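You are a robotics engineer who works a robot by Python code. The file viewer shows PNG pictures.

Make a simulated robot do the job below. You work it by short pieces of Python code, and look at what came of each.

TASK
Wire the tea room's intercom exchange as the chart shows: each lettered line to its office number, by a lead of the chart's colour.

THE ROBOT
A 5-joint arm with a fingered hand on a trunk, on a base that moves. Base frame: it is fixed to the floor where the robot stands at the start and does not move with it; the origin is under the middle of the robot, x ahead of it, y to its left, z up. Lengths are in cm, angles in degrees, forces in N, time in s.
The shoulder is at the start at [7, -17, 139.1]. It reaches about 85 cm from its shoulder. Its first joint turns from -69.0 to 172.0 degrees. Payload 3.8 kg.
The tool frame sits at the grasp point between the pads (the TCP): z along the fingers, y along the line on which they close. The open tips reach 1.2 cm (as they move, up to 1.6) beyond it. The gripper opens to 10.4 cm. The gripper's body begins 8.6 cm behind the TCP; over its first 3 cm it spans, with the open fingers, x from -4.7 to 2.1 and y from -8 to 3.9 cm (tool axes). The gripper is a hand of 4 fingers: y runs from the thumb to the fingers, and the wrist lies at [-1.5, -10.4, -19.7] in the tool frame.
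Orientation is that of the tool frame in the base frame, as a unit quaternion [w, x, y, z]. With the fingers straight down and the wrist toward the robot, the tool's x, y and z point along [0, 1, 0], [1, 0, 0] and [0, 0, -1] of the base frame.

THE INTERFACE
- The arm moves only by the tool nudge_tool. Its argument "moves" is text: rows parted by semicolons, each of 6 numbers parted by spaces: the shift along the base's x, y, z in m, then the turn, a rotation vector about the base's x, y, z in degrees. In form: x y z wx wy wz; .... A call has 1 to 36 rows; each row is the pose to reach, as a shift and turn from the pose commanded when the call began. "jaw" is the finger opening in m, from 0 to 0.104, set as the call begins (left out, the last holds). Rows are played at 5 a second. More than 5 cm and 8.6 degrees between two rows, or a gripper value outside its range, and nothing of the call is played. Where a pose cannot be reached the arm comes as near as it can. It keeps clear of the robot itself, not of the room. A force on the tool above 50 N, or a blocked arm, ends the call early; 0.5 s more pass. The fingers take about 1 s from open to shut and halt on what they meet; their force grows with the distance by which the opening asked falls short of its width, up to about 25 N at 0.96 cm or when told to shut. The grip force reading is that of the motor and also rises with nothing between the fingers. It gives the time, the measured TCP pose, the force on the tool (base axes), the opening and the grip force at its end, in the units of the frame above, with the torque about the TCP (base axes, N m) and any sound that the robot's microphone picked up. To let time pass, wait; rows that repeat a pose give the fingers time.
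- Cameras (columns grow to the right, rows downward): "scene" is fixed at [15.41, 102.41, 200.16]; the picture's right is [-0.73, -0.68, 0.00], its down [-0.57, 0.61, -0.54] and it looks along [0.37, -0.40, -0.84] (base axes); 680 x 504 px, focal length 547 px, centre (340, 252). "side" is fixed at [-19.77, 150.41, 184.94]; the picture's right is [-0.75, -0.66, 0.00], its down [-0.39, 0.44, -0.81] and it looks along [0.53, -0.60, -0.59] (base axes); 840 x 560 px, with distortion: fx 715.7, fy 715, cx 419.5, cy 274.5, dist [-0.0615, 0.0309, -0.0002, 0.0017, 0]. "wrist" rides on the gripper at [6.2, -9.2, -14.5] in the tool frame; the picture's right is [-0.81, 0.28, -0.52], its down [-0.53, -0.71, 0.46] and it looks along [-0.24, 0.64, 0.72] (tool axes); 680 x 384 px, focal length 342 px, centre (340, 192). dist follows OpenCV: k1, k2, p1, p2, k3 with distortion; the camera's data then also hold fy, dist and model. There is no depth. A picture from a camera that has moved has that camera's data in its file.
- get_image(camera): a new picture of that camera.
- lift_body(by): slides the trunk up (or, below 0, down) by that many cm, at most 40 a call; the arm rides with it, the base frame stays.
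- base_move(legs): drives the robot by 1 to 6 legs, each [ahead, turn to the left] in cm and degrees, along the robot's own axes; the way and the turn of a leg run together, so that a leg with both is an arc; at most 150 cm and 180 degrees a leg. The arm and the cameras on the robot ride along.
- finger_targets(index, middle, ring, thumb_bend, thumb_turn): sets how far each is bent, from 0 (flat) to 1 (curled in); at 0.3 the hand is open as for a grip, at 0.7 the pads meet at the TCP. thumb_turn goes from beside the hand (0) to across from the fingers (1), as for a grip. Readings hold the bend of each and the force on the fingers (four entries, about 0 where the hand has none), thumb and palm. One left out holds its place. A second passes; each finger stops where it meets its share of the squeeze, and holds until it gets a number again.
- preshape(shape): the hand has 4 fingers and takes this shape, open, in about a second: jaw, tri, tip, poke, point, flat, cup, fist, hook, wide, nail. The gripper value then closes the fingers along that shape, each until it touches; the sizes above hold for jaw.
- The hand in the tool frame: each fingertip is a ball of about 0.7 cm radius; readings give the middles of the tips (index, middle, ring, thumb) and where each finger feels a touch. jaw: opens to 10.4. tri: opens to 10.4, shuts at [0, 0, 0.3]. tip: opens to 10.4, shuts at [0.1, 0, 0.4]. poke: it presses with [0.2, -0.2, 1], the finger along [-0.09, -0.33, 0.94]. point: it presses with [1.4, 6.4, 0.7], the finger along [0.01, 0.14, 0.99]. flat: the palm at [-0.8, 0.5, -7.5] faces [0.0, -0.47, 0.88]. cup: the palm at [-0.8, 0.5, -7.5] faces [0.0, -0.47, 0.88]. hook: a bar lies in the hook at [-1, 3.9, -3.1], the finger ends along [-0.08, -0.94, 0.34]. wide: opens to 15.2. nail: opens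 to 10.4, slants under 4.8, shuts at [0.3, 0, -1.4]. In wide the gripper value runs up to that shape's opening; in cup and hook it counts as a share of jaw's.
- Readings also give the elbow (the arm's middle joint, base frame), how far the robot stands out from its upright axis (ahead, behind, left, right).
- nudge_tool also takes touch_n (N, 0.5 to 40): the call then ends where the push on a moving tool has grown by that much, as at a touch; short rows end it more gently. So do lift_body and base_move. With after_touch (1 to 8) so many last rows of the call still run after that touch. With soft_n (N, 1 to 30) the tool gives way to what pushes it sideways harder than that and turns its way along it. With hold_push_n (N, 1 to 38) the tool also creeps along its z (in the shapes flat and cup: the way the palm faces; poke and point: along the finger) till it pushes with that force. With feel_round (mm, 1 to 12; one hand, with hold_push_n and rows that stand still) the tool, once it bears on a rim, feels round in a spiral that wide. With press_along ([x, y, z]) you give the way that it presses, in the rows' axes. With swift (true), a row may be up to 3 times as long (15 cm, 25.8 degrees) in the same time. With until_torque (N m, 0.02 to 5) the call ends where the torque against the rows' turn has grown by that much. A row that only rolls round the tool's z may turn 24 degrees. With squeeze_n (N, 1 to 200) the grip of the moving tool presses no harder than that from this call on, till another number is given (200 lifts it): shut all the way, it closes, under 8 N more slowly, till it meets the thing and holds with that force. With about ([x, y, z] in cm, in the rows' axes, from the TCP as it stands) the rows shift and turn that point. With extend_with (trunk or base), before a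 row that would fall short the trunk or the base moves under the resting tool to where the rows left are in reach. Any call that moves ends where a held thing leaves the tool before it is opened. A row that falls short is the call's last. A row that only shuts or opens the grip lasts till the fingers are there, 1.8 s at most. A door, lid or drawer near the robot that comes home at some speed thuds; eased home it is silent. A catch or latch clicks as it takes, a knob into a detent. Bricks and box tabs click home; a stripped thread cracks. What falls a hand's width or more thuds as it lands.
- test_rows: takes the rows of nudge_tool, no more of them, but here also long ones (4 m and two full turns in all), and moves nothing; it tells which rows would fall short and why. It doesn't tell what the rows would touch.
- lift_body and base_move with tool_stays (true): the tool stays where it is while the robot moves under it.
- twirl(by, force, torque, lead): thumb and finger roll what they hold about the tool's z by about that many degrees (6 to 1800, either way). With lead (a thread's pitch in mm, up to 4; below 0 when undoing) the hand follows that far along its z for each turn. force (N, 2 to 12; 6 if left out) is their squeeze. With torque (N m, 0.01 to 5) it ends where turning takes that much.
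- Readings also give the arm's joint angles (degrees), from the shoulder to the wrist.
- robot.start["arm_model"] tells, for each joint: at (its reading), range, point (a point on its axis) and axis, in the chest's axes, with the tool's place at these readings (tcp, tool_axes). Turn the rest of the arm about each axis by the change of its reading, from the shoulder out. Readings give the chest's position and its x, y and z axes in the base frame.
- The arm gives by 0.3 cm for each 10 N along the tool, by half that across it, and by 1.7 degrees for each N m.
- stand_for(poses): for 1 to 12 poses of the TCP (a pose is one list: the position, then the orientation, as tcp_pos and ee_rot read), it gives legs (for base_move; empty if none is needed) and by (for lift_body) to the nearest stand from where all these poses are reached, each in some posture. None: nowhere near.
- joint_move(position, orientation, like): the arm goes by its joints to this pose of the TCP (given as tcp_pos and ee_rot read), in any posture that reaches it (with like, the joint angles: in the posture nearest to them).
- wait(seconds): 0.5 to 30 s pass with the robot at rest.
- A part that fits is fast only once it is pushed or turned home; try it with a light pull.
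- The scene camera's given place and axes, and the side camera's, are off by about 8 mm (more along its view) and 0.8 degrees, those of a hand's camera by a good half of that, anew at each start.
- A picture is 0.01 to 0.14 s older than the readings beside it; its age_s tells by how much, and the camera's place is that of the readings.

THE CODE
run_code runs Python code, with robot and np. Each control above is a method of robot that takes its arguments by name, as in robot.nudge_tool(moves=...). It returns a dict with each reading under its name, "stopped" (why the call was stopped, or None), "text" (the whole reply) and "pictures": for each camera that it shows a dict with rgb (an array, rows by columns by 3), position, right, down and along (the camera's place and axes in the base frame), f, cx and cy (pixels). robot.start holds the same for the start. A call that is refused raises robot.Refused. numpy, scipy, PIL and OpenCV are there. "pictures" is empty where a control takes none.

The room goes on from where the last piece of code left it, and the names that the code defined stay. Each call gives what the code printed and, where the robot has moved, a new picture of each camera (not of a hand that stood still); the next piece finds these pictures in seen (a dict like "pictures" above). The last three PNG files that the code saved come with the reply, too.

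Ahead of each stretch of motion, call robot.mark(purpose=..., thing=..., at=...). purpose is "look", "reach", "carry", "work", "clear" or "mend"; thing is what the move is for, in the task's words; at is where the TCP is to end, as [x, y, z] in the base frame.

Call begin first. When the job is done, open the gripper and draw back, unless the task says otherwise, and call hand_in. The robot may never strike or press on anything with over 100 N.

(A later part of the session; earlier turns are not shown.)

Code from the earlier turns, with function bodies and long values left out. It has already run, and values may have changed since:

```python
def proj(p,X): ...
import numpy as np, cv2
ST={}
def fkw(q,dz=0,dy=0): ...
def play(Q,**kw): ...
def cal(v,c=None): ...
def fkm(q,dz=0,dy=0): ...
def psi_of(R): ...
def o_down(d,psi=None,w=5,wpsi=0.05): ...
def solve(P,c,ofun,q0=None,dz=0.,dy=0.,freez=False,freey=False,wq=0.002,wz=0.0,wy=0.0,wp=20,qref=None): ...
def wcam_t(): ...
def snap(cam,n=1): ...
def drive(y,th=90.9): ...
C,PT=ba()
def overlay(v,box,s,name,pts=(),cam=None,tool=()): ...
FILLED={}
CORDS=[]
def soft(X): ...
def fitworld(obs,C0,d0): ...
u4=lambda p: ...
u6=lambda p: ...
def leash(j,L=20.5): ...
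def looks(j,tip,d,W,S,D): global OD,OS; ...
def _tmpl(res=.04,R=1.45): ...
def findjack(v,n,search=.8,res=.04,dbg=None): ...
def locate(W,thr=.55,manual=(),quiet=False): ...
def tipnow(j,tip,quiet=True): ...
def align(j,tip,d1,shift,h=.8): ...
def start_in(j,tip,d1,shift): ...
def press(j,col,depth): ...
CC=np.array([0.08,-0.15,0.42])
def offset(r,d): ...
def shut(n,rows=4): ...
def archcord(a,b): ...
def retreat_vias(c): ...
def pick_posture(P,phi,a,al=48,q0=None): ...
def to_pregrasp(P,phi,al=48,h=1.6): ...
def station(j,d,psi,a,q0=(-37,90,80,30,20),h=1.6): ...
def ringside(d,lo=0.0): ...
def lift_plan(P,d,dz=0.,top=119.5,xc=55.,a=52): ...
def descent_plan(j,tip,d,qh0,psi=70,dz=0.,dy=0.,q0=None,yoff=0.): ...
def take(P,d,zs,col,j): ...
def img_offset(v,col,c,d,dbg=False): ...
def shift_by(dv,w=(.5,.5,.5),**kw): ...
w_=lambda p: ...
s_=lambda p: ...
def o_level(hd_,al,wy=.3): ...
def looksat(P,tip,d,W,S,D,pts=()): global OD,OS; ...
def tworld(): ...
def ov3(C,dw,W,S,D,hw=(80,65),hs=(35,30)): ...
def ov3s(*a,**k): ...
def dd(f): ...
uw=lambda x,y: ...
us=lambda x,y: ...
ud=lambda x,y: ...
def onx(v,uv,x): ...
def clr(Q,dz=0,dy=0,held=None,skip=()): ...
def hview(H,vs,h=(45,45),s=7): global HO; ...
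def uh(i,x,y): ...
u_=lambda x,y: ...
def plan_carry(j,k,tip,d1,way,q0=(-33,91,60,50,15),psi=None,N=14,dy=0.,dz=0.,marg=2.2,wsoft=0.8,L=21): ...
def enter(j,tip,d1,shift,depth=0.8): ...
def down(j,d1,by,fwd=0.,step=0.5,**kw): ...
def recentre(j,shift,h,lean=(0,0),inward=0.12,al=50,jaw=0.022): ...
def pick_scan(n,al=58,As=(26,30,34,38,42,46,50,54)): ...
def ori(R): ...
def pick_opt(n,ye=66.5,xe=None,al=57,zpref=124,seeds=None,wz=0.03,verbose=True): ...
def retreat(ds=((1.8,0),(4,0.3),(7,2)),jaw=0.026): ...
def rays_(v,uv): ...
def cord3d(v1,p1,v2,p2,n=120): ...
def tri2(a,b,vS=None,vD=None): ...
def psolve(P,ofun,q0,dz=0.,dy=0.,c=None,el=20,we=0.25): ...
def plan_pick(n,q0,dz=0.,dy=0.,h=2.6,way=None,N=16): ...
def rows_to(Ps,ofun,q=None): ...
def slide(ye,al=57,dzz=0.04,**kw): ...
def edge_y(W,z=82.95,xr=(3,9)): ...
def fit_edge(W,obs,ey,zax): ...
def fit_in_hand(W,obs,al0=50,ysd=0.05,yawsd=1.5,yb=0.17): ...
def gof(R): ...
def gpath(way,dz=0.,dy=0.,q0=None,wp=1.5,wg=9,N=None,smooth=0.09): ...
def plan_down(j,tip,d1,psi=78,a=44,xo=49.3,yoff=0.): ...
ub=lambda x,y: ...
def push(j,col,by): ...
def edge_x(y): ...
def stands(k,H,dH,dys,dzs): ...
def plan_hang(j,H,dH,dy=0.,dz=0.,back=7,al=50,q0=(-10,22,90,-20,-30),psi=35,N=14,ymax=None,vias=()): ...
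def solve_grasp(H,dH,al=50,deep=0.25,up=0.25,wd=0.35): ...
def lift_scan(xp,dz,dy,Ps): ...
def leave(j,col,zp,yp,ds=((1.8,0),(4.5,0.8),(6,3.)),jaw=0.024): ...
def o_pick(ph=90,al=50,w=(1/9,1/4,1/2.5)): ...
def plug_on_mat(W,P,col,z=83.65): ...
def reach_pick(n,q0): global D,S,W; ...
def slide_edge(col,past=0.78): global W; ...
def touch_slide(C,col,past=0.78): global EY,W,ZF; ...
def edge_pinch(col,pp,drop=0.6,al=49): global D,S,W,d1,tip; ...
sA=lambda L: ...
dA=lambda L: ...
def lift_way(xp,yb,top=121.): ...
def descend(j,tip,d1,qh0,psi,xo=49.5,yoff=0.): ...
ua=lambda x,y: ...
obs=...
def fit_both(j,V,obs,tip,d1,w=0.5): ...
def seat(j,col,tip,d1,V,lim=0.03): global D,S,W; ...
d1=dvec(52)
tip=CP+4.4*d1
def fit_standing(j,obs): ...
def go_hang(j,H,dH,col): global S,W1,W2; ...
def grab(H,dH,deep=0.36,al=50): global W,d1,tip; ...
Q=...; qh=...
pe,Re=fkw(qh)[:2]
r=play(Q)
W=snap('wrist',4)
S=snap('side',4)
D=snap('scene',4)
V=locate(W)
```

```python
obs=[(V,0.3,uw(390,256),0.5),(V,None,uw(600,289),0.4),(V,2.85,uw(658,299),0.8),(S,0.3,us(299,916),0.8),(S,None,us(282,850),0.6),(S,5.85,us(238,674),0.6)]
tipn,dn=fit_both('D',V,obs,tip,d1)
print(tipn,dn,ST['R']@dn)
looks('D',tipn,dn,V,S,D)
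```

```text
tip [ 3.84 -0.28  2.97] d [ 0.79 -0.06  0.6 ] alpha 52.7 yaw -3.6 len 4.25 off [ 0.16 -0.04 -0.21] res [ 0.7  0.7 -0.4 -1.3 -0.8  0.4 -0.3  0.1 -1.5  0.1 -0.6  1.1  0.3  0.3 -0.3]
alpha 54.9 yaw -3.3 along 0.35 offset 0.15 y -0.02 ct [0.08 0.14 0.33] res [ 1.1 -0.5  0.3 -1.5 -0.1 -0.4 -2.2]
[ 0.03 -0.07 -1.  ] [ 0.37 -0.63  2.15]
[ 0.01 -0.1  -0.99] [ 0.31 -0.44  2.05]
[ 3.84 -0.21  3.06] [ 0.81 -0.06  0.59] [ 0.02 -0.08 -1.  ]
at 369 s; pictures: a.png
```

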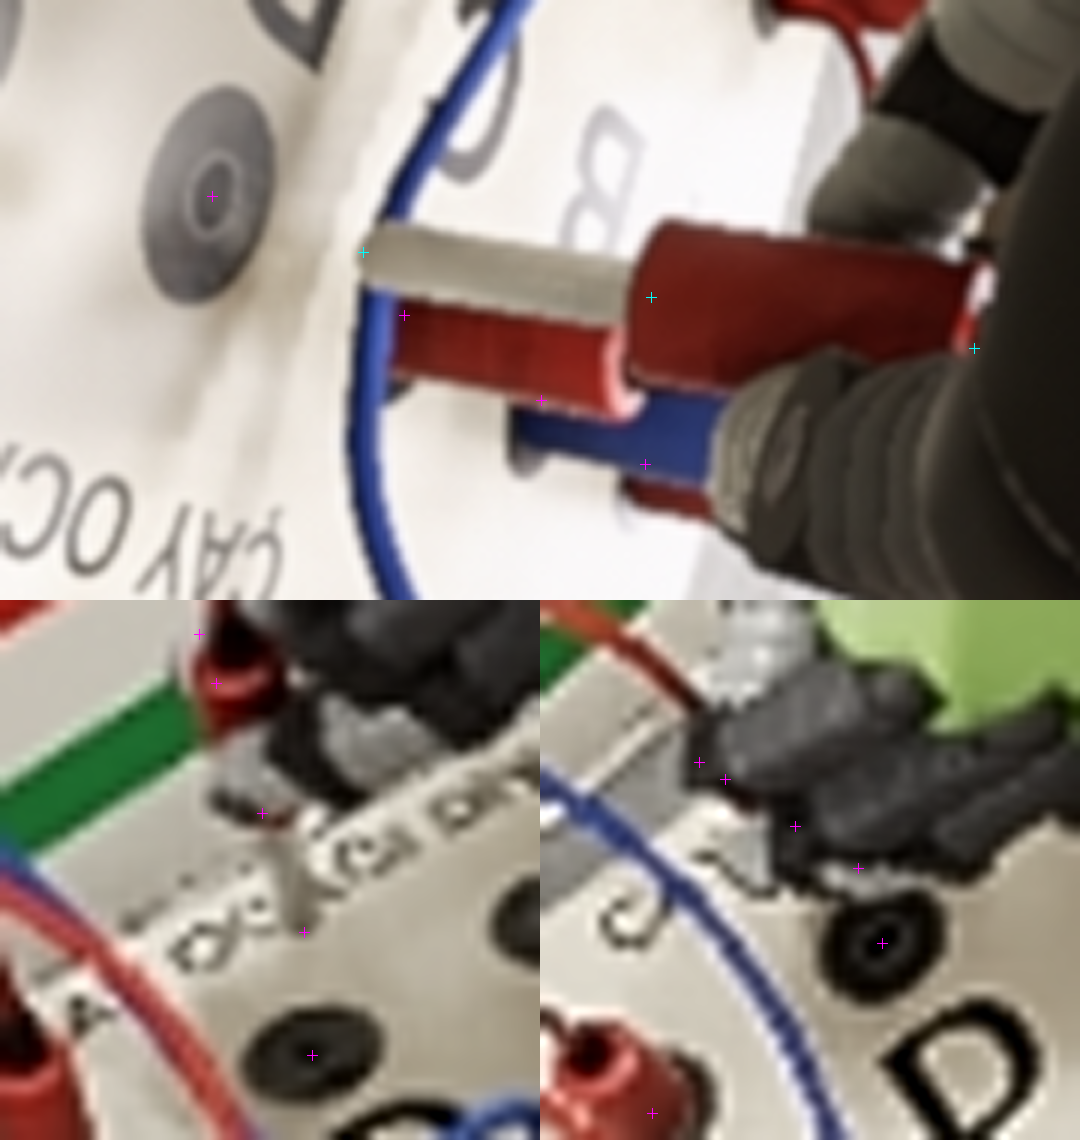

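```python
S=snap('side',10);D=snap('scene',10)
dd(looks); dd(overlay)
from PIL import Image
Pw=lambda t: ST['p']+ST['R']@np.array(t)
c=proj(cal(S),PT['D'][None])[0]; print(c)
pts=[Pw(ST['tips'][0]),Pw(ST['tips'][3]),Pw(tipn),Pw(tipn-2.85*dn),Pw(tipn-5.85*dn),Pw(tipn-6.95*dn),PT['D'],PT['E'],PT['Ct'],PT['21t']]
print(np.round(pts,2))
overlay(S,(int(c[0])-30,int(c[1])-50,int(c[0])+30,int(c[1])+10),16,'a.png',pts=pts,cam=cal(S))
c=proj(cal(D),PT['D'][None])[0]; print(c)
overlay(D,(int(c[0])-35,int(c[1])-35,int(c[0])+25,int(c[1])+15),16,'b.png',pts=pts,cam=cal(D))
```

```text
W 'tp' binary_su plug_model + NULL tip, d call W 'tR' binary_su T @ + =twm np r_ twm names get_iter n swap build_lis swap get_iter to L3 =n PT n binary_su list_appe to L2 end_for pop_top swap =n build_tup binary_su =P 
 overlay + NULL W (190, 195, 370, 295) 6 None P 4 None binary_sl plug_model + NULL tip, d call ('pts', 'tool') call_kw =a build_lis =ims 
 build_lis =org 
 S, D build_tup get_iter to L6 =v 
 np round + NULL|self proj + NULL cal + NULL v call PT j binary_su build_lis (0, 0, 4) list_exte + call 0 binary_su call astype + NULL|self int call =u, v 'rgb' binary_su shape None 2 binary_sl unpack_se =h, w int + NULL np clip + NULL|self u 0 binary_su 22 - 0 w 45 - call call =x0 int + NULL np clip + NULL|self u 1 binary_su 22 - 0 h 45 - call call =y0 org append + NULL|self x0 y0 build_tup call pop_top 
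 ims append + NULL|self overlay + NULL v x0 y0 x0 45 + y0 45 + build_tup 12 None P ('pts',) call_kw call pop_top to L5 
 end_for pop_top 
 org unpack_se =OS =OD 
 Image fromarray + NULL|self np vstack + NULL|self a np hstack + NULL|self ims call build_lis call call save + NULL|self 'a.png' call pop_top None swap pop_top 
 swap =n reraise

 box unpack_se =x0, y0 =x1, y1 cv2 resize + NULL|self v 'rgb' binary_su y0, y1 build_sli x0, x1 build_sli build_tup binary_su None s, s cv2 INTER_CUBIC ('fx', 'fy', 'interpolation') call_kw =im 
 pts cal + NULL v call (255, 0, 255) build_tup tool wcam_t + NULL call (0, 255, 255) build_tup build_tup get_iter to L5 unpack_se =P, cv =col 
 len + NULL P call to_bool to L2 to L1 
 proj + NULL cv, P call x0, y0 build_lis - 0.5 + s * 0.5 - get_iter to L4 =u cv2 drawMarker + NULL|self im int + NULL round + NULL u 0 binary_su call call int + NULL round + NULL u 1 binary_su call call build_tup col cv2 MARKER_CROSS 10 1 call pop_top to L3 end_for pop_top to L1 
 end_for pop_top 
 name to_bool to L6 Image fromarray + NULL|self im call save + NULL|self name call pop_top 
 im return_va
[212.57 398.45]
[[ 71.81 105.3   93.58]
 [ 74.06 104.18  93.8 ]
 [ 72.96 104.38  89.06]
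 [ 72.89 104.61  91.89]
 [ 72.82 104.86  94.88]
 [ 72.8  104.96  95.98]
 [ 72.82 104.84  87.14]
 [ 72.37 100.38  87.14]
 [ 73.27 109.31  90.14]
 [ 64.37 105.69  90.14]]
[134.03 402.12]
at 369 s; pictures: a.png, b.png
```

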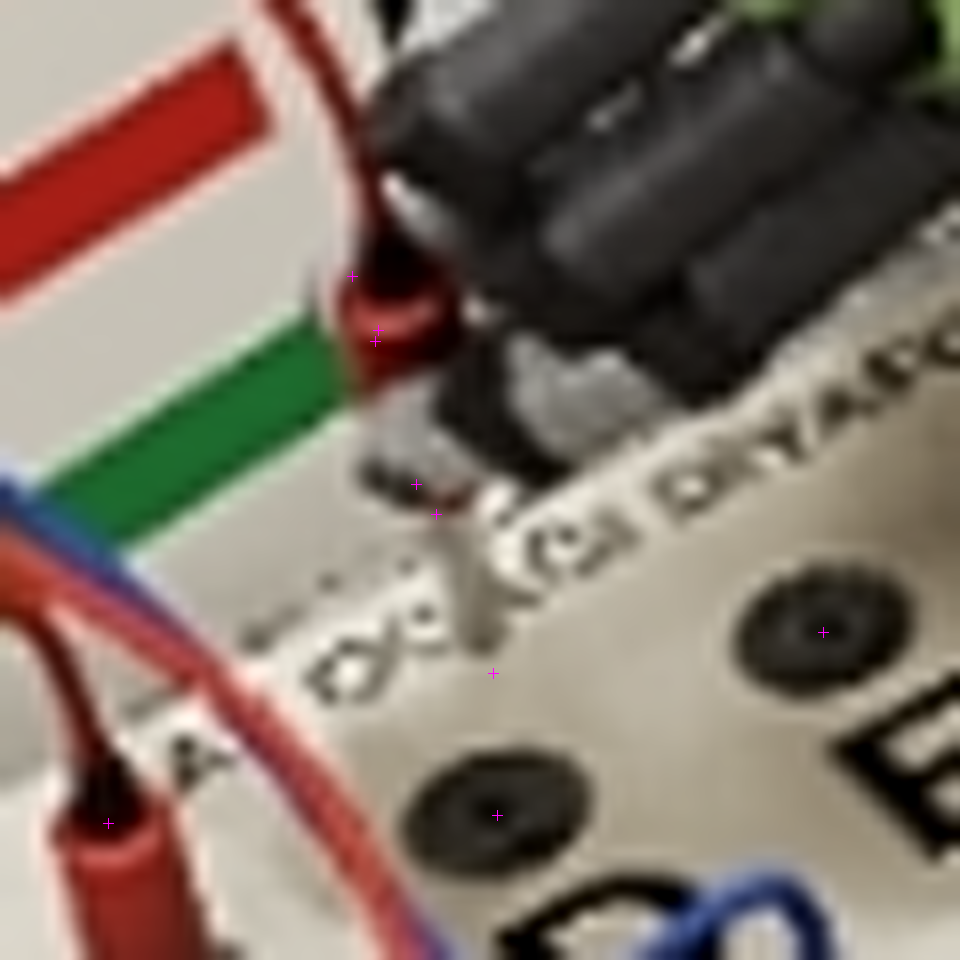

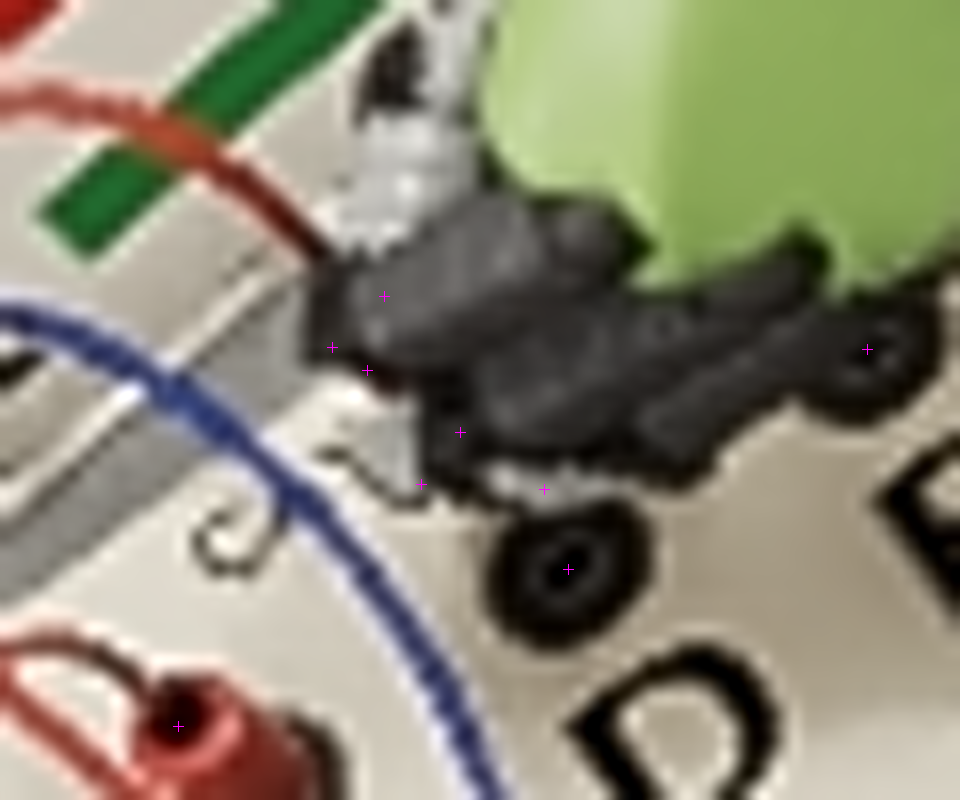

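```python
from scipy.optimize import least_squares
def fit3(j,V,obs,tip0,d0,soff=0.8,off=None):
    tp=ST['tips']; mid=(tp[0]+tp[3])/2; l=tp[0]-tp[3]; l=l/np.linalg.norm(l)
    def un(x):
        a,y=np.radians(x[3:5]); return x[:3],np.array([np.sin(a)*np.cos(y),np.sin(y),np.cos(a)*np.cos(y)])
    wc=wcam_t()
    def res(x):
        t,d=un(x); o=[]
        for v,s,uv,sg in obs:
            if v['cam']=='wrist': pr=lambda P: proj(wc,np.array(P)); du=0
            else: pr=lambda P: proj(cal(v),V['tp']+np.array(P)@V['tR'].T); du=x[5:7] if v['cam']=='side' else 0
            if s is None:
                a,b=pr([t,t-5*d])+du; e=(b-a)/np.linalg.norm(b-a); o.append(((uv-a)[0]*e[1]-(uv-a)[1]*e[0])/sg)
            else: o+=list((pr([t-s*d])[0]+du-uv)/sg)
        w=(t-mid)-((t-mid)@d)*d; n=np.cross(l,d); n/=np.linalg.norm(n)
        return np.r_[o,(w@l)/0.07,(w@n)/0.2,np.degrees(np.arcsin(d@l))/2.0,x[5:7]/soff]
    s=least_squares(res,np.r_[tip0,np.degrees(np.arctan2(d0[0],d0[2])),0,0,0]); t,d=un(s.x)
    w=(t-mid)-((t-mid)@d)*d; n=np.cross(l,d)
    print('alpha %.1f yaw %.1f pinch s=%.2f perp %.2f side off'%(s.x[3],s.x[4],(t-mid)@d,w@n),s.x[5:7],'res',np.round(s.fun,1))
    print('world d',V['tR']@d,'tip rel jack',V['tp']+V['tR']@t-PT[j])
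    return t,d
obs=[(V,0.3,uw(390,256),0.5),(V,None,uw(600,289),0.4),(V,2.85,uw(658,299),0.8),(S,0.3,us(299,916),0.8),(S,None,us(282,850),0.5),(S,5.85,us(238,674),0.4)]
t3,d3=fit3('D',V,obs,tipn,dn)
print(t3,d3)
```

```text
alpha 52.4 yaw -3.4 pinch s=4.59 perp 0.21 side off [0.26 0.21] res [ 0.8  0.8 -0.3 -1.3 -0.7  0.8 -0.1  0.8 -1.1  0.1 -0.   1.1  0.8  0.3  0.3]
world d [ 0.04 -0.06 -1.  ] tip rel jack [ 0.37 -0.65  2.16]
[ 3.84 -0.29  2.96] [ 0.79 -0.06  0.61]
at 369 s; pictures: none, as the robot has not moved
```

```python
tip=(t3*2+tipn)/3; d1=(2*d3+dn); d1/=np.linalg.norm(d1)
robot.mark(purpose='work',thing='red plug into jack D',at=[72.8,104.8,89.3])
depth,r=enter('D',tip,d1,V['shift'],depth=0.75)
print(clr([ST['q']],-(2.85-depth)))
W=snap('wrist',4);S=snap('side',6);D=snap('scene',4)
looks('D',tip,d1,W,S,D)
```

```text
enter [-30.9  69.2  60.6  40.3   0.9] 0.001 psi 60
t371.0 p[ 72.61 104.85  91.18] q[-30.9  69.1  60.8  39.9   0.9] b[10.58 65.28 90.7 ] z132.71 F[ 0.7 -0.4  0.3] w1.23 g5.5 
   > touch: [[0.04, 0.8, 0.26], -, -, [0.03, -0.7, 0.17]]
   > joints allow a turn about the tool's z of: [0.0, 0.0]
tip rel. jack [-0.06  0.08 -0.76] offset -0.15
{'panel': (1.9, 0, 4), 'soft': (0.9, 0, 0)}
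at 371 s; pictures: scene, wrist, side, a.png
```

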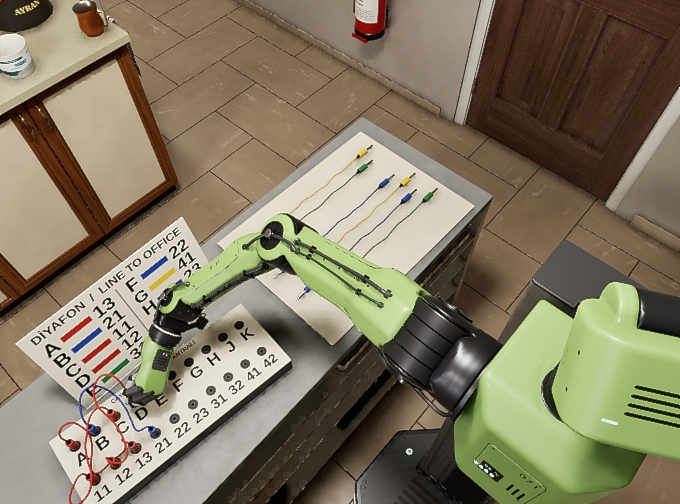

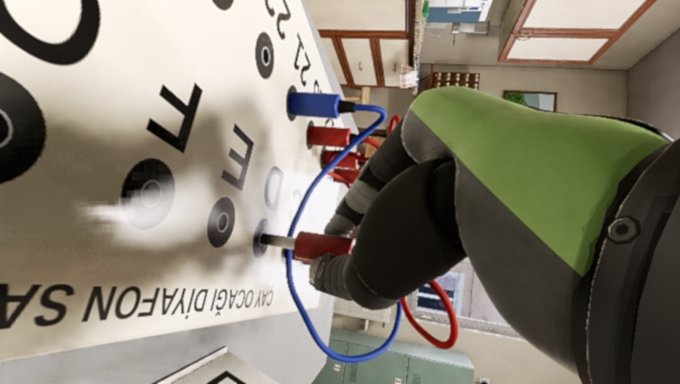

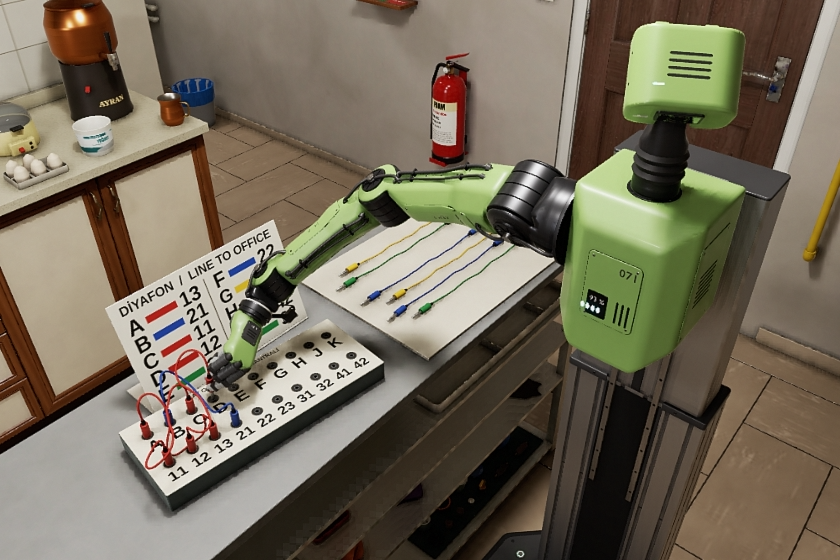

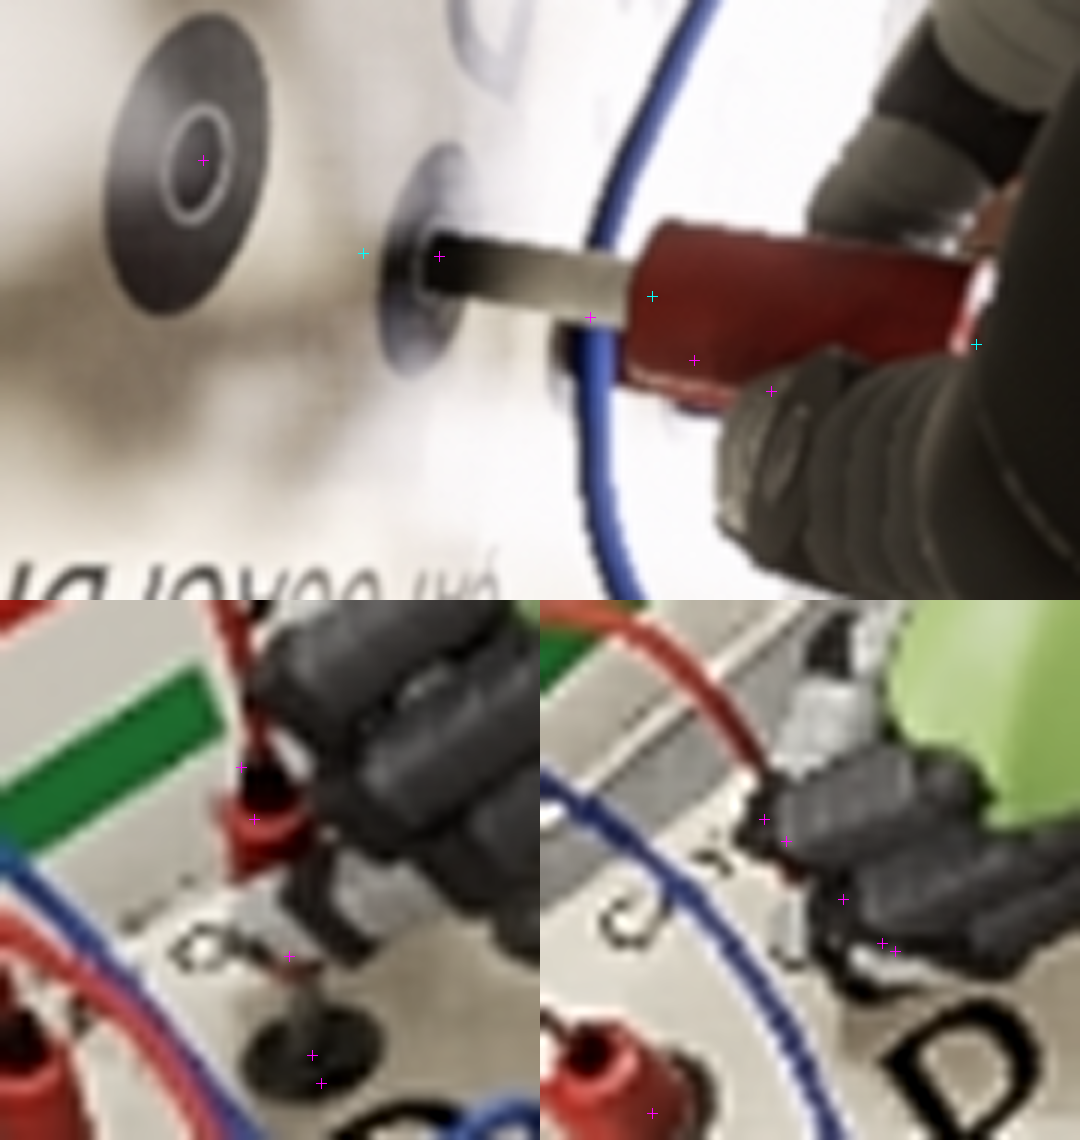

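```python
V2=locate(W)
obs=[(V2,None,uw(450,261),0.4),(V2,None,uw(600,288),0.4),(V2,2.85,uw(658,299),0.8),(S,5.85,us(266,812),0.5)]
T,dw=fit_standing('D',obs)
print(T-PT['D'],dw)
```

```text
E 0.67 [ 0.02 -0.12]; 22 0.64 [ 0.08 -0.05]; 
shift [-0.03 -0.02  0.07 -0.03 -0.1   0.09] res [ 0.3  0.2 -0.3 -0.2]
depth 0.60 lean deg [ 0.76 -2.37] [ 0.4 -0.4 -0.3 -0.5 -0.7 -0.9 -0.   0.1]
[-0.    0.01 -0.6 ] [-0.01  0.04 -1.  ]
at 371 s; pictures: none, as the robot has not moved
```

```python
def through(dxy,by,step=0.35,touch=12):
    p0,R0=fkm(ST['q']); P=p0+R0@CC; ps=psi_of(R0); g=R0.T@np.array([0,0,-1.])
    n=int(np.ceil(by/step)); q=ST['q']; qs=[]
    for i in range(1,n+1):
        f=min(1,2.0*i/n)
        q,_,_,c=solve(P+[dxy[0]*f,dxy[1]*f,-by*i/n],CC,o_down(g,ps,2,0.01),q0=q); qs.append(q)
        assert c<0.5
    return play(qs,touch_n=touch)
r=shut(17,3); o=offset(r,d1); print('offset',o)
r=through((-0.02,0.1),0.7); print(r['stopped'],offset(r,d1))
if not r['stopped'] and offset(r,d1)<0.05:
    ok=push('D','red',2.85-1.35+0.7); print(ok)
W=snap('wrist',2);S=snap('side',4);D=snap('scene',4)
looks('D',tip,d1,W,S,D)
```

```text
t372.2 p[ 72.64 104.81  91.19] q[-31.   69.1  60.7  40.    0.9] b[10.58 65.28 90.7 ] z132.71 F[-0.2 -0.7  0.5] w1.14 g7.3 
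   > mean force: [-0.17, 0.21, -0.1]
   > touch: [[0.05, 0.64, 0.28], -, -, [0.05, -0.69, 0.22]]
   > joints allow a turn about the tool's z of: [0.0, 0.0]
offset 0.013083603221999312
t373.1 p[ 72.68 104.76  90.83] q[-30.3  68.   61.5  37.6   0.7] b[10.58 65.28 90.7 ] z132.74 F[0.2 1.3 5.3] w1.17 g14.4 
   > touch: [[0.09, 0.71, 0.38], -, -, [0.0, -0.7, 0.2]]
   > joints allow a turn about the tool's z of: [0.0, 0.0]
None 0.021744228686907764
t375.0 p[ 72.61 105.11  88.66] q[-30.1  68.   61.6  37.3   0.6] b[10.58 65.28 90.7 ] z130.62 F[2.2 1.4 9.6] w0.99 g16.7 
   > touch: [[0.24, 0.74, 0.44], -, -, [-0.12, -0.64, 0.06]]
   > heard: snap
t376.3 p[ 72.75 105.07  89.16] q[-30.4  68.1  61.6  37.2   0.7] b[10.58 65.28 90.7 ] z131.37 F[ 2.9  5.4 -4.1] w0.96 g17.0 
   > touch: [[0.12, 0.73, 0.35], -, -, [0.42, -0.63, 0.28]]
pull 4.1 N
True
at 376 s; pictures: scene, wrist, side, a.png
```

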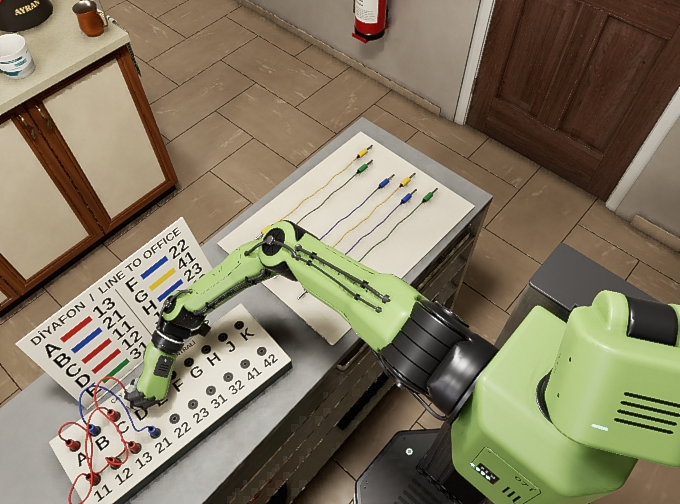

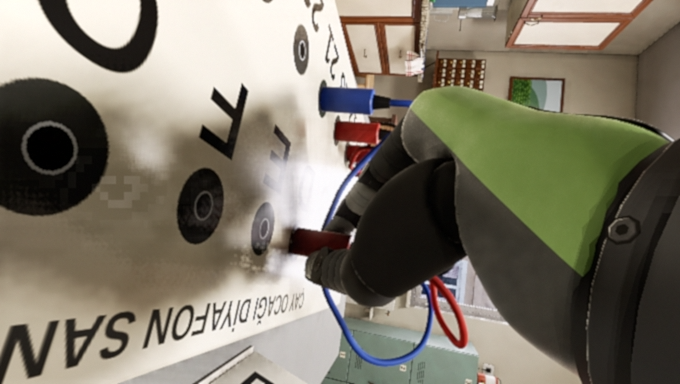

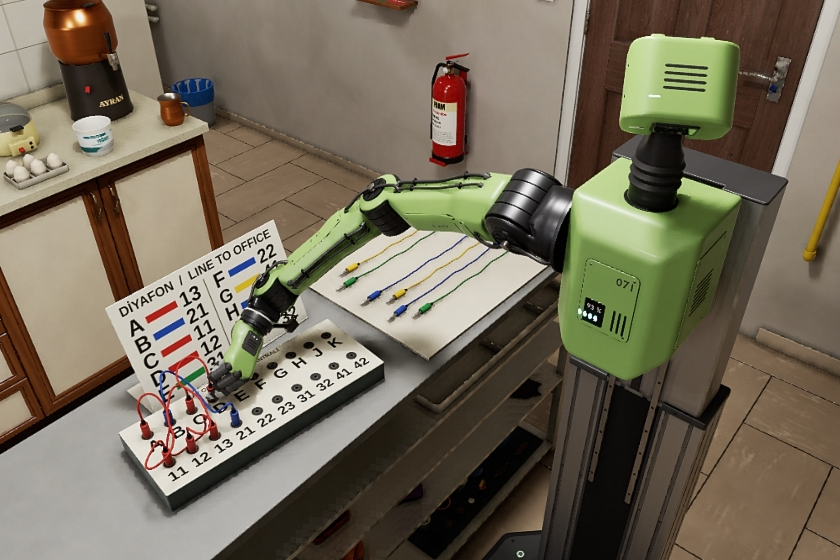

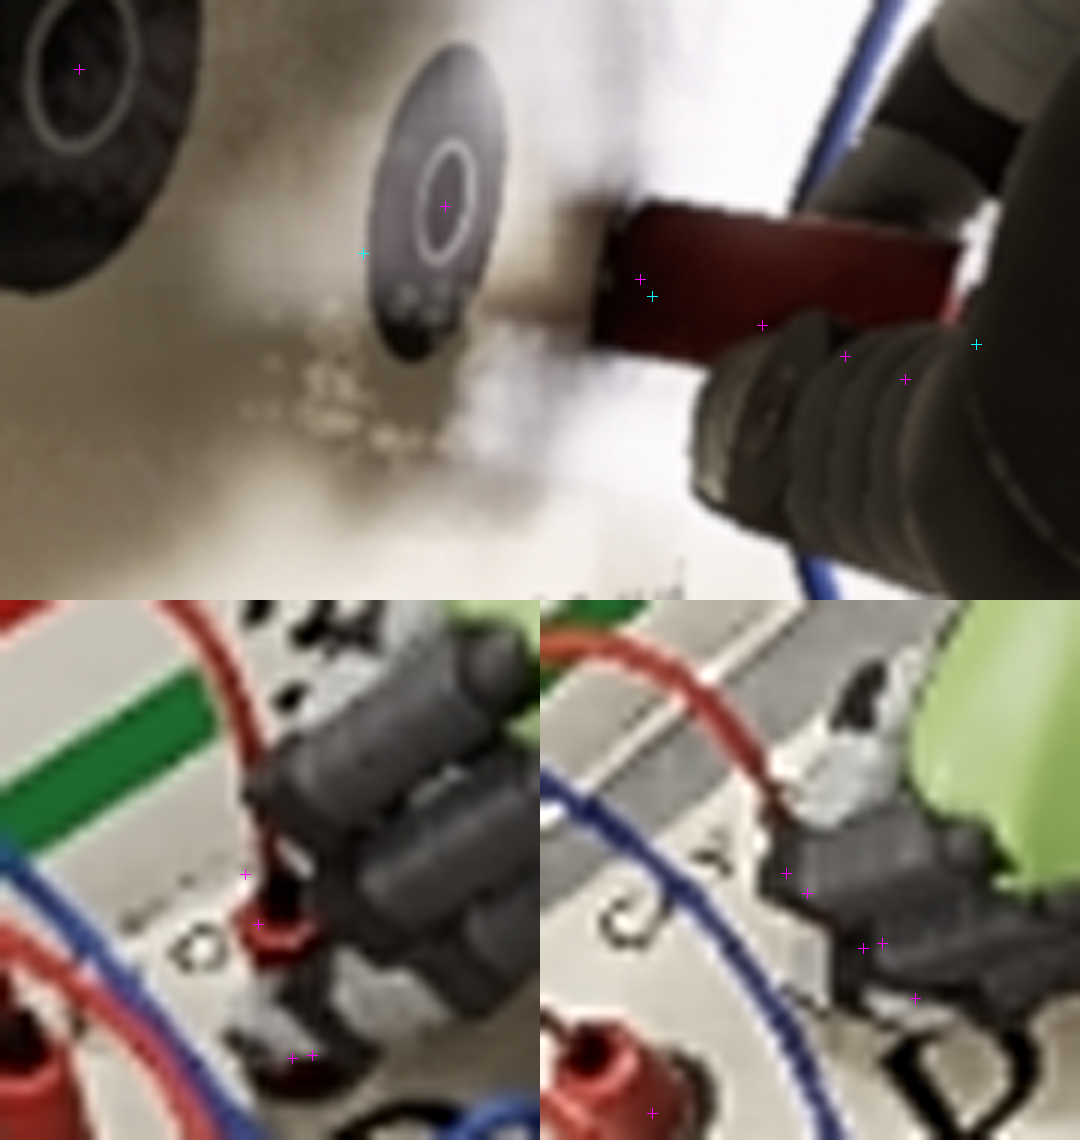

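```python
x=pick_opt('p7',al=50); XP=x; print(x)
for f_ in (leave,reach_pick,touch_slide,slide_edge,edge_pinch,lift_way,descend,go_hang,grab):
    print('=====',f_.__name__); dd(f_)
```

```text
330) 5 'a.png' np array + NULL|self C, C build_lis (0, 1.5, 0) list_exte + C build_lis (0, 4.35, 0) list_exte + build_lis call ('pts',) call_kw pop_top 
 C return_va swap pop_top 
 swap =v reraise
===== touch_slide

 edge_y + NULL W call ST 'p' binary_su W 'tp' binary_su - 1 binary_su + =EY 
 np array + NULL|self C 0 binary_su 0.1 - C 1 binary_su 0.2 - 0 build_lis call =Pg 
 rows_to + NULL Pg build_lis (0, -0.25, 85.3) list_exte + Pg build_lis (0, 0, 84.5) list_exte + Pg build_lis (0, 0, 84.1) list_exte + Pg build_lis (0, 0, 83.75) list_exte + Pg build_lis (0, 0, 83.4) list_exte + build_lis o_pick + NULL 52 ('al',) call_kw call =qs 
 play + NULL qs 2 ('touch_n',) call_kw =r, r 'stopped' binary_su to_bool to L1 load_asse raise_var 
 shut + NULL 3 2 call =r offset + NULL r dvec + NULL 50 call call =o ST 'p' binary_su ST 'R' binary_su CC @ + 2 binary_su =ZF print + NULL 'flat pinch' pinch_w + NULL call 'offset %.2f' o % ST 'finger forces' binary_su call pop_top 
 np linalg norm + NULL|self ST 'tips' binary_su 0 binary_su ST 'tips' binary_su 3 binary_su - call 1.9 bool(>) to L2 load_asse raise_var 
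 slide_edge + NULL col, past call return_va
===== slide_edge

 robot mark + NULL|self 'work' col ' lead, slid to the mat edge' + float + NULL ST 'p' binary_su 0 binary_su call EY past + 0.3 - 84.2 build_lis ('purpose', 'thing', 'at') call_kw pop_top 
 slide + NULL EY past + 52 0.06 ('al', 'dzz') call_kw =r print + NULL 'offset %.2f' offset + NULL r dvec + NULL 50 call call % pinch_w + NULL call ST 'finger forces' binary_su call pop_top 
 snap + NULL 'wrist' 3 call =W edge_y + NULL W call =ey W 'tp' binary_su W 'tR' binary_su CC @ + =P 
 plug_on_mat + NULL W P, col P 2 binary_su 0.3 - ('z',) call_kw ST 'p' binary_su W 'tp' binary_su - build_lis (1, 1, 0) list_exte * - =C2 
 print + NULL 'pinch past edge %.2f, centre past edge %.2f' P 1 binary_su ey - C2 1 binary_su ey - build_tup % 'z' P 2 binary_su ZF call pop_top 
 overlay + NULL W (190, 170, 400, 330) 5 'a.png' np array + NULL|self C2, C2 build_lis (0, 1.5, 0) list_exte + C2 build_lis (0, 4.35, 0) list_exte + P 0 binary_su 4 - ey 82.95 build_lis build_lis call ('pts',) call_kw pop_top 
 P 1 binary_su ey - C2 1 binary_su ey - build_tup return_va
===== edge_pinch
al o0 
 fkm + NULL ST 'q' binary_su call unpack_se =p0, R0 p0, R0 CC @ + =P ori + NULL R0 call =o0 
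 np array + NULL|self P 0 binary_su P 1 binary_su np clip + NULL|self 0.75 pp - -0.2 0.3 call + ZF drop - build_lis call =T 
 psolve + NULL T al o0 build_tup <code object <lambda> at 0x7f6ac1162560, file "code188", line 5> make_func closure ST 'q' binary_su call unpack_se =q, c print + NULL np round + NULL|self q call ori + NULL fkm + NULL q call 1 binary_su call round + NULL c 2 call call pop_top 
 robot mark + NULL|self 'reach' col ' lead' + fkm + NULL q call 0 binary_su get_iter v swap build_lis swap get_iter to L3 =v float + NULL v call list_appe to L2 end_for pop_top swap =v ('purpose', 'thing', 'at') call_kw pop_top 
 play + NULL ST 'q' binary_su copy + NULL|self call build_lis list + NULL qpath + NULL ST 'q' binary_su q build_lis 0.5 3 ('dmax', 'amax') call_kw call + 0.019 ('jaw',) call_kw =r 
 shut + NULL 5.5 3 call =r dvec + NULL ori + NULL ST 'R' binary_su call 1 binary_su 3 - call =d1 CP 4.65 d1 * + =tip offset + NULL r d1 call =o print + NULL 'offset %.2f' o % pinch_w + NULL call ori + NULL ST 'R' binary_su call call pop_top 
 snap + NULL 'wrist' 3 call =W overlay + NULL W (190, 195, 370, 295) 6 'a.png' plug_model + NULL tip d1 call ('tool',) call_kw pop_top o return_va swap pop_top 
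 swap =v reraise copy_free ori + NULL R call o0 0 binary_su 0.6 * 36 + al 0 build_lis - build_lis (0.14285714285714285, 0.6666666666666666, 0.6666666666666666) list_exte * return_va
===== lift_way

 xp 66 91 build_tup (-0.55, 0.0, 0.83) (-10, 55, 50, -15, 130) build_tup xp 0.3 - 66 99 build_tup (-0.35, 0.1, 0.9) (-35, 80, 55, 5, 130) build_tup xp 1 - 66 107 build_tup (0, 0.2, 0.95) (-55, 105, 48, 38, 100) build_tup xp 2.5 - 66 114.5 build_tup (0.35, 0.25, 0.9) (-55, 112, 38, 66, 45) build_tup 
 xp 7 - 66.5 top 1.5 - build_tup (0.6, 0.2, 0.77) (-46, 110, 40, 84, 5) build_tup xp 7 - 50 + 2 / 66.5 yb + 50 + 2 / 1 + top build_tup (0.72, 0.15, 0.66) (-40, 116, 55, 84, -8) build_tup 50 yb 51 + top 2 - build_tup (0.76, 0.15, 0.63) (-42, 125, 69, 85, -20) build_tup 
 build_lis return_va
===== descend
d1 
 PT j binary_su =J, J 1 binary_su yoff + =y pinch_w + NULL call =P0 d1 build_tup <code object <lambda> at 0x7f6ac1183730, file "code191", line 4> make_func closure =g 
 solve + NULL J build_lis (0, 0, 1.9) list_exte + tip o_down + NULL d1 psi 2 0.01 call qh0 ('q0',) call_kw unpack_se =qh pop_top =_, c 
 solve + NULL J build_lis (-2.2, 0, 3.6) list_exte + tip o_down + NULL d1 psi 0.5 0.01 call qh ('q0',) call_kw unpack_se =qm pop_top pop_top =_ 
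 build_lis =way 
 P0 2 binary_su 113 bool(>) to L1 way append + NULL|self xo, P0 1 binary_su y + 1 + 2 / P0 2 binary_su 104 + 2 / 1 + build_tup g 0.2 call ST 'q' binary_su build_tup call pop_top 
 way, xo 0.6 + y 1 + 104 build_tup g 0.25 call ST 'q' binary_su 0.7 * qh 0.3 * + build_tup 56.5 y 0.3 + 98.5 build_tup g 0.15 call ST 'q' binary_su 0.3 * qh 0.7 * + build_tup build_lis += =way 
 fkm + NULL qm call =pm way append + NULL|self pm 0 binary_su pm 1 binary_su CC @ + d1 qm build_tup call pop_top 
 gpath + NULL way 0.03 12 ('smooth', 'wg') call_kw =K 
 qpath + NULL K None -1 binary_sl qm, qh build_lis + 2.9 ('dmax',) call_kw =Q print + NULL len + NULL Q call np round + NULL|self qh call 'psi %.0f' psi_of + NULL fkm + NULL qh call 1 binary_su call % clr + NULL Q tip ('held',) call_kw 'home' clr + NULL qh build_lis -4.8 call call pop_top 
 Q return_va copy_free <code object <lambda> at 0x7f6ac1162670, file "code191", line 4> make_func d1 k Y * + call return_va v np linalg norm + NULL|self v call / return_va
===== go_hang
cam 
 plan_hang + NULL j, H dH call unpack_se =Q, qg =qp clr + NULL Q 1 None binary_sl call =c 
 all + NULL <code object <genexpr> at 0x7f6ac1162890, file "code202", line 5> make_func c items + NULL|self call get_iter call call to_bool to L1 load_asse c call raise_var 
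 np array + NULL|self wcam_t + NULL call 'position' binary_su call =cam Q get_iter q swap build_lis swap get_iter to L4 =q cam build_tup <code object <lambda> at 0x7f6ac0e2c3b0, file "code202", line 6> make_func closure fkm + NULL q call call_func list_appe to L3 end_for pop_top =cx =q 
 enumerate + NULL cx call get_iter i x swap build_lis swap get_iter to L10 unpack_se =i, x x 47.2 bool(<) to L9 to L7 i list_appe to L7 end_for pop_top swap =x =i 0 binary_su =k print + NULL 'stop at' k 'of' len + NULL Q call np round + NULL|self fkm + NULL Q, k binary_su call 0 binary_su 1 call call pop_top 
 robot mark + NULL|self 'reach' col ' lead, free plug' + H get_iter x swap build_lis swap get_iter to L14 =x float + NULL x call list_appe to L13 end_for pop_top swap =x ('purpose', 'thing', 'at') call_kw pop_top 
 play + NULL Q None k 1 + binary_sl call pop_top snap + NULL 'wrist' 2 call =W1 
 play + NULL Q, k 1 + None binary_sl call pop_top snap + NULL 'wrist' 2 call =W2 snap + NULL 'side' 3 call =S 
 hview + NULL H W1 W2 build_lis (78, 50) 6 ('h', 's') call_kw pop_top None swap pop_top 
 swap =q reraise swap pop_top 
 swap =x =i reraise swap pop_top 
 swap =x reraise 
 return_ge pop_top .0 get_iter to L5 unpack_se =k, v k 'soft' bool(!=) to L4 to L2 v 0 binary_su 1.5 > yield_val pop_top to L2 end_for pop_top None INTRINSIC_STOPITERATION_ERROR reraise copy_free p, R cam @ + 0 binary_su return_va
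===== grab

 solve_grasp + NULL H, dH al, deep 0.3 ('al', 'deep', 'up') call_kw unpack_se =qg, qm 
 play + NULL qpath + NULL ST 'q' binary_su qm, qg build_lis 1.8 ('dmax',) call_kw call =r 
 shut + NULL 5.5 4 call =r 
 dvec + NULL al call =d1 CP 4.65 d1 * + =tip print + NULL 'offset %.2f' offset + NULL r d1 call % call pop_top 
 snap + NULL 'wrist' 2 call =W overlay + NULL W (190, 195, 370, 295) 6 'a.png' plug_model + NULL tip d1 call ('tool',) call_kw pop_top None
at 376 s; pictures: none, as the robot has not moved
```

```python
print(XP)
for f_ in (leave,reach_pick,retreat):
    print('=====',f_.__name__); dd(f_)
try: dd(drive)
except Exception as e: print(e)
print(FILLED, list(CORDS.keys()) if isinstance(CORDS,dict) else len(CORDS))
dd(soft); dd(archcord)
```

```text
[-53.99  -7.11 -27.77  63.39 106.5  -60.18 146.7    4.64  42.44  85.49 -57.75 112.85]
===== leave

 retreat + NULL ds call =qs qpath + NULL qs 2.4 ('dmax',) call_kw =Q, zp ST 'cp' binary_su 2 binary_su - =dz, yp ST 'b' binary_su 1 binary_su - =dy 
 clr + NULL Q 1 None binary_sl call =c1 np linspace + NULL|self 0 1 12 call get_iter f swap build_lis swap get_iter to L3 =f clr + NULL qs -1 binary_su build_lis max + NULL dz 0 call f, dy * call list_appe to L2 end_for pop_top =c2 =f print + NULL c1, c2 get_iter c swap build_lis swap get_iter to L9 =c, c to_bool to L8 to L6 c list_appe to L6 end_for pop_top swap =c call pop_top 
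 all + NULL <code object <genexpr> at 0x7f6ac19de810, file "code184", line 5> make_func c1 build_lis c2 + get_iter call call to_bool to L11 load_asse raise_var 
 robot mark + NULL|self 'clear' col str format_si ' plug in ' j str format_si build_str fkm + NULL qs -1 binary_su dz, dy call 0 binary_su get_iter v swap build_lis swap get_iter to L14 =v float + NULL v call list_appe to L13 end_for pop_top swap =v ('purpose', 'thing', 'at') call_kw pop_top 
 play + NULL ST 'q' binary_su copy + NULL|self call build_lis 2 * list + NULL Q call + jaw ('jaw',) call_kw =r 
 dz 0.7 bool(>) to L16 trunk + NULL zp ST 'cp' binary_su 2 binary_su - call pop_top 
 drive + NULL yp call pop_top 
 dz -0.7 bool(<) to L17 trunk + NULL zp ST 'cp' binary_su 2 binary_su - call pop_top None None swap pop_top 
 swap =f reraise swap pop_top 
 swap =c reraise swap pop_top 
 swap =v reraise 
 return_ge pop_top .0 get_iter to L9 =c, c items + NULL|self call get_iter get_iter to L8 unpack_se =k, v k FILLED contains_ to L5 to L3 k 'soft' bool(!=) to L7 to L3 v 0 binary_su 1.5 > yield_val pop_top to L3 end_for pop_top to L2 end_for pop_top None INTRINSIC_STOPITERATION_ERROR reraise
===== reach_pick

 plan_pick + NULL n, q0 call unpack_se =Q, q1 =qp clr + NULL Q call =c 
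 c get + NULL|self 'chart' (9,) call 0 binary_su 2.5 bool(>) to L1 c get + NULL|self 'panel' (9,) call 0 binary_su 2.5 bool(>) to L2 load_asse raise_var 
 robot mark + NULL|self 'reach' COLP n binary_su ' lead' + fkm + NULL q1 call 0 binary_su get_iter v swap build_lis swap get_iter to L5 =v float + NULL v call list_appe to L4 end_for pop_top swap =v ('purpose', 'thing', 'at') call_kw pop_top 
 play + NULL Q 0.023 ('jaw',) call_kw =r 
 snap + NULL 'wrist' 3 call =W plug_on_mat + NULL W PT n binary_su COLP n binary_su call =C 
 overlay + NULL W (190, 170, 400, 330) 5 'a.png' np array + NULL|self C, C build_lis (0, 1.5, 0) list_exte + C build_lis (0, 4.35, 0) list_exte + build_lis call ('pts',) call_kw pop_top 
 C return_va swap pop_top 
 swap =v reraise
===== retreat

 fkm + NULL ST 'q' binary_su call unpack_se =p0, R0 p0, R0 CC @ + =P ST 'q' binary_su =q, q build_lis =qs 
 ds get_iter to L2 unpack_se =b, u 
 solve + NULL P, b R0 None None build_sli 2 build_tup binary_su * - 0 0 u build_lis + CC o_full + NULL R0 (0.15, 0.15, 0.05) call q 0.05 ('q0', 'wq') call_kw unpack_se =q pop_top =_, c qs append + NULL|self q call pop_top to L1 
 end_for pop_top 
 qs return_va

 upd + NULL robot base_move + NULL|self float + NULL y ST 'b' binary_su 1 binary_su - call abs + NULL th ST 'b' binary_su 2 binary_su - call 0.4 bool(>) to L1 float + NULL th ST 'b' binary_su 2 binary_su - call to L2 0.0 build_lis build_lis ('legs',) call_kw call return_va
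{'13': 'red', 'A': 'red', '21': 'blue', 'B': 'blue', '11': 'red', 'C': 'red', '12': 'red', 'D': 'red'} 3

 CORDS to_bool to L1 np full + NULL|self X shape None -1 binary_sl 99.0 call return_va 
 np concatenate + NULL|self CORDS call =P np sqrt + NULL|self np maximum + NULL|self X, X * sum + NULL|self -1 call (Ellipsis, None) binary_su P, P * sum + NULL|self -1 call + 2 X * P T @ - min + NULL|self -1 call 1e-09 call call 0.2 - return_va

 PT a binary_su PT b binary_su =B, A B, A - =u np linalg norm + NULL|self u call =L, u L /= =u np array + NULL|self build_lis (0, 0, 1.0) list_exte call =up 
 dense + NULL A, up 4.2 * + A, up 7 * + u 0.5 * + A, up 9 * + u 2.5 * + A, B + 2 / up 6 * + B, up 9 * + u 2.5 * - B, up 7 * + u 0.5 * - B, up 4.2 * + build_lis call return_va
at 376 s; pictures: none, as the robot has not moved
```

```python
yp=ST['b'][1]+XP[0]; zp=ST['cp'][2]+XP[1]; print(yp,zp)
leave('D','red',zp,yp)
S=snap('side',4);D=snap('scene',4)
C=reach_pick('p7',XP[2:7]); print(C)
```

```text
11.285291212254101 124.26442409928124
{'panel': (3.8, 0, 4), 'D': (0.7, 0, 1), 'soft': (3.2, 0, 0)} []
t379.2 p[ 70.31 100.71  95.8 ] q[-38.7  78.   52.4  70.9  -3. ] b[10.58 65.28 90.7 ] z131.54 F[-0.4  1.1  0. ] w2.46 g0.1 
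   > joints allow a turn about the tool's z of: [0.0, -10.0]
t382.4 p[70.88 47.74 95.79] q[-38.7  78.   52.3  71.1  -3. ] b[11.56 12.59 91.  ] z131.53 F[ 0.3  0.1 -0.5] w2.46 g0.0 
t383.8 p[70.96 47.6  88.59] q[-38.7  78.   52.3  71.1  -3. ] b[11.56 12.6  91.  ] z124.26 F[ 0.  -0.5  1. ] w2.46 g0.0 
grasp [-30.  65. 108. -60. 149.] [89.88 50.61 -0.23] 0.02 pre [-41.  79. 113. -61. 166.] [90.5  49.68  0.09] 0.01 {'table': (1.6, 0, 9), 'mat': (1.2, 0, 9)}
24 {'table': (3.9, 23, 9), 'mat': (3.5, 23, 9)}
t389.0 p[63.3  53.33 86.66] q[-42.1  80.  112.9 -60.4 167.7] b[11.56 12.6  91.  ] z124.26 F[ 0.1  0.1 -1.2] w2.46 g0.0 
   > joints allow a turn about the tool's z of: [0.0, 0.0]
plug [63.19 54.52 83.65] width 1.52 rel. PT [ 0.02  0.2  -0.26]
[63.19 54.52 83.65]
at 389 s; pictures: scene, wrist, side, a.png
```

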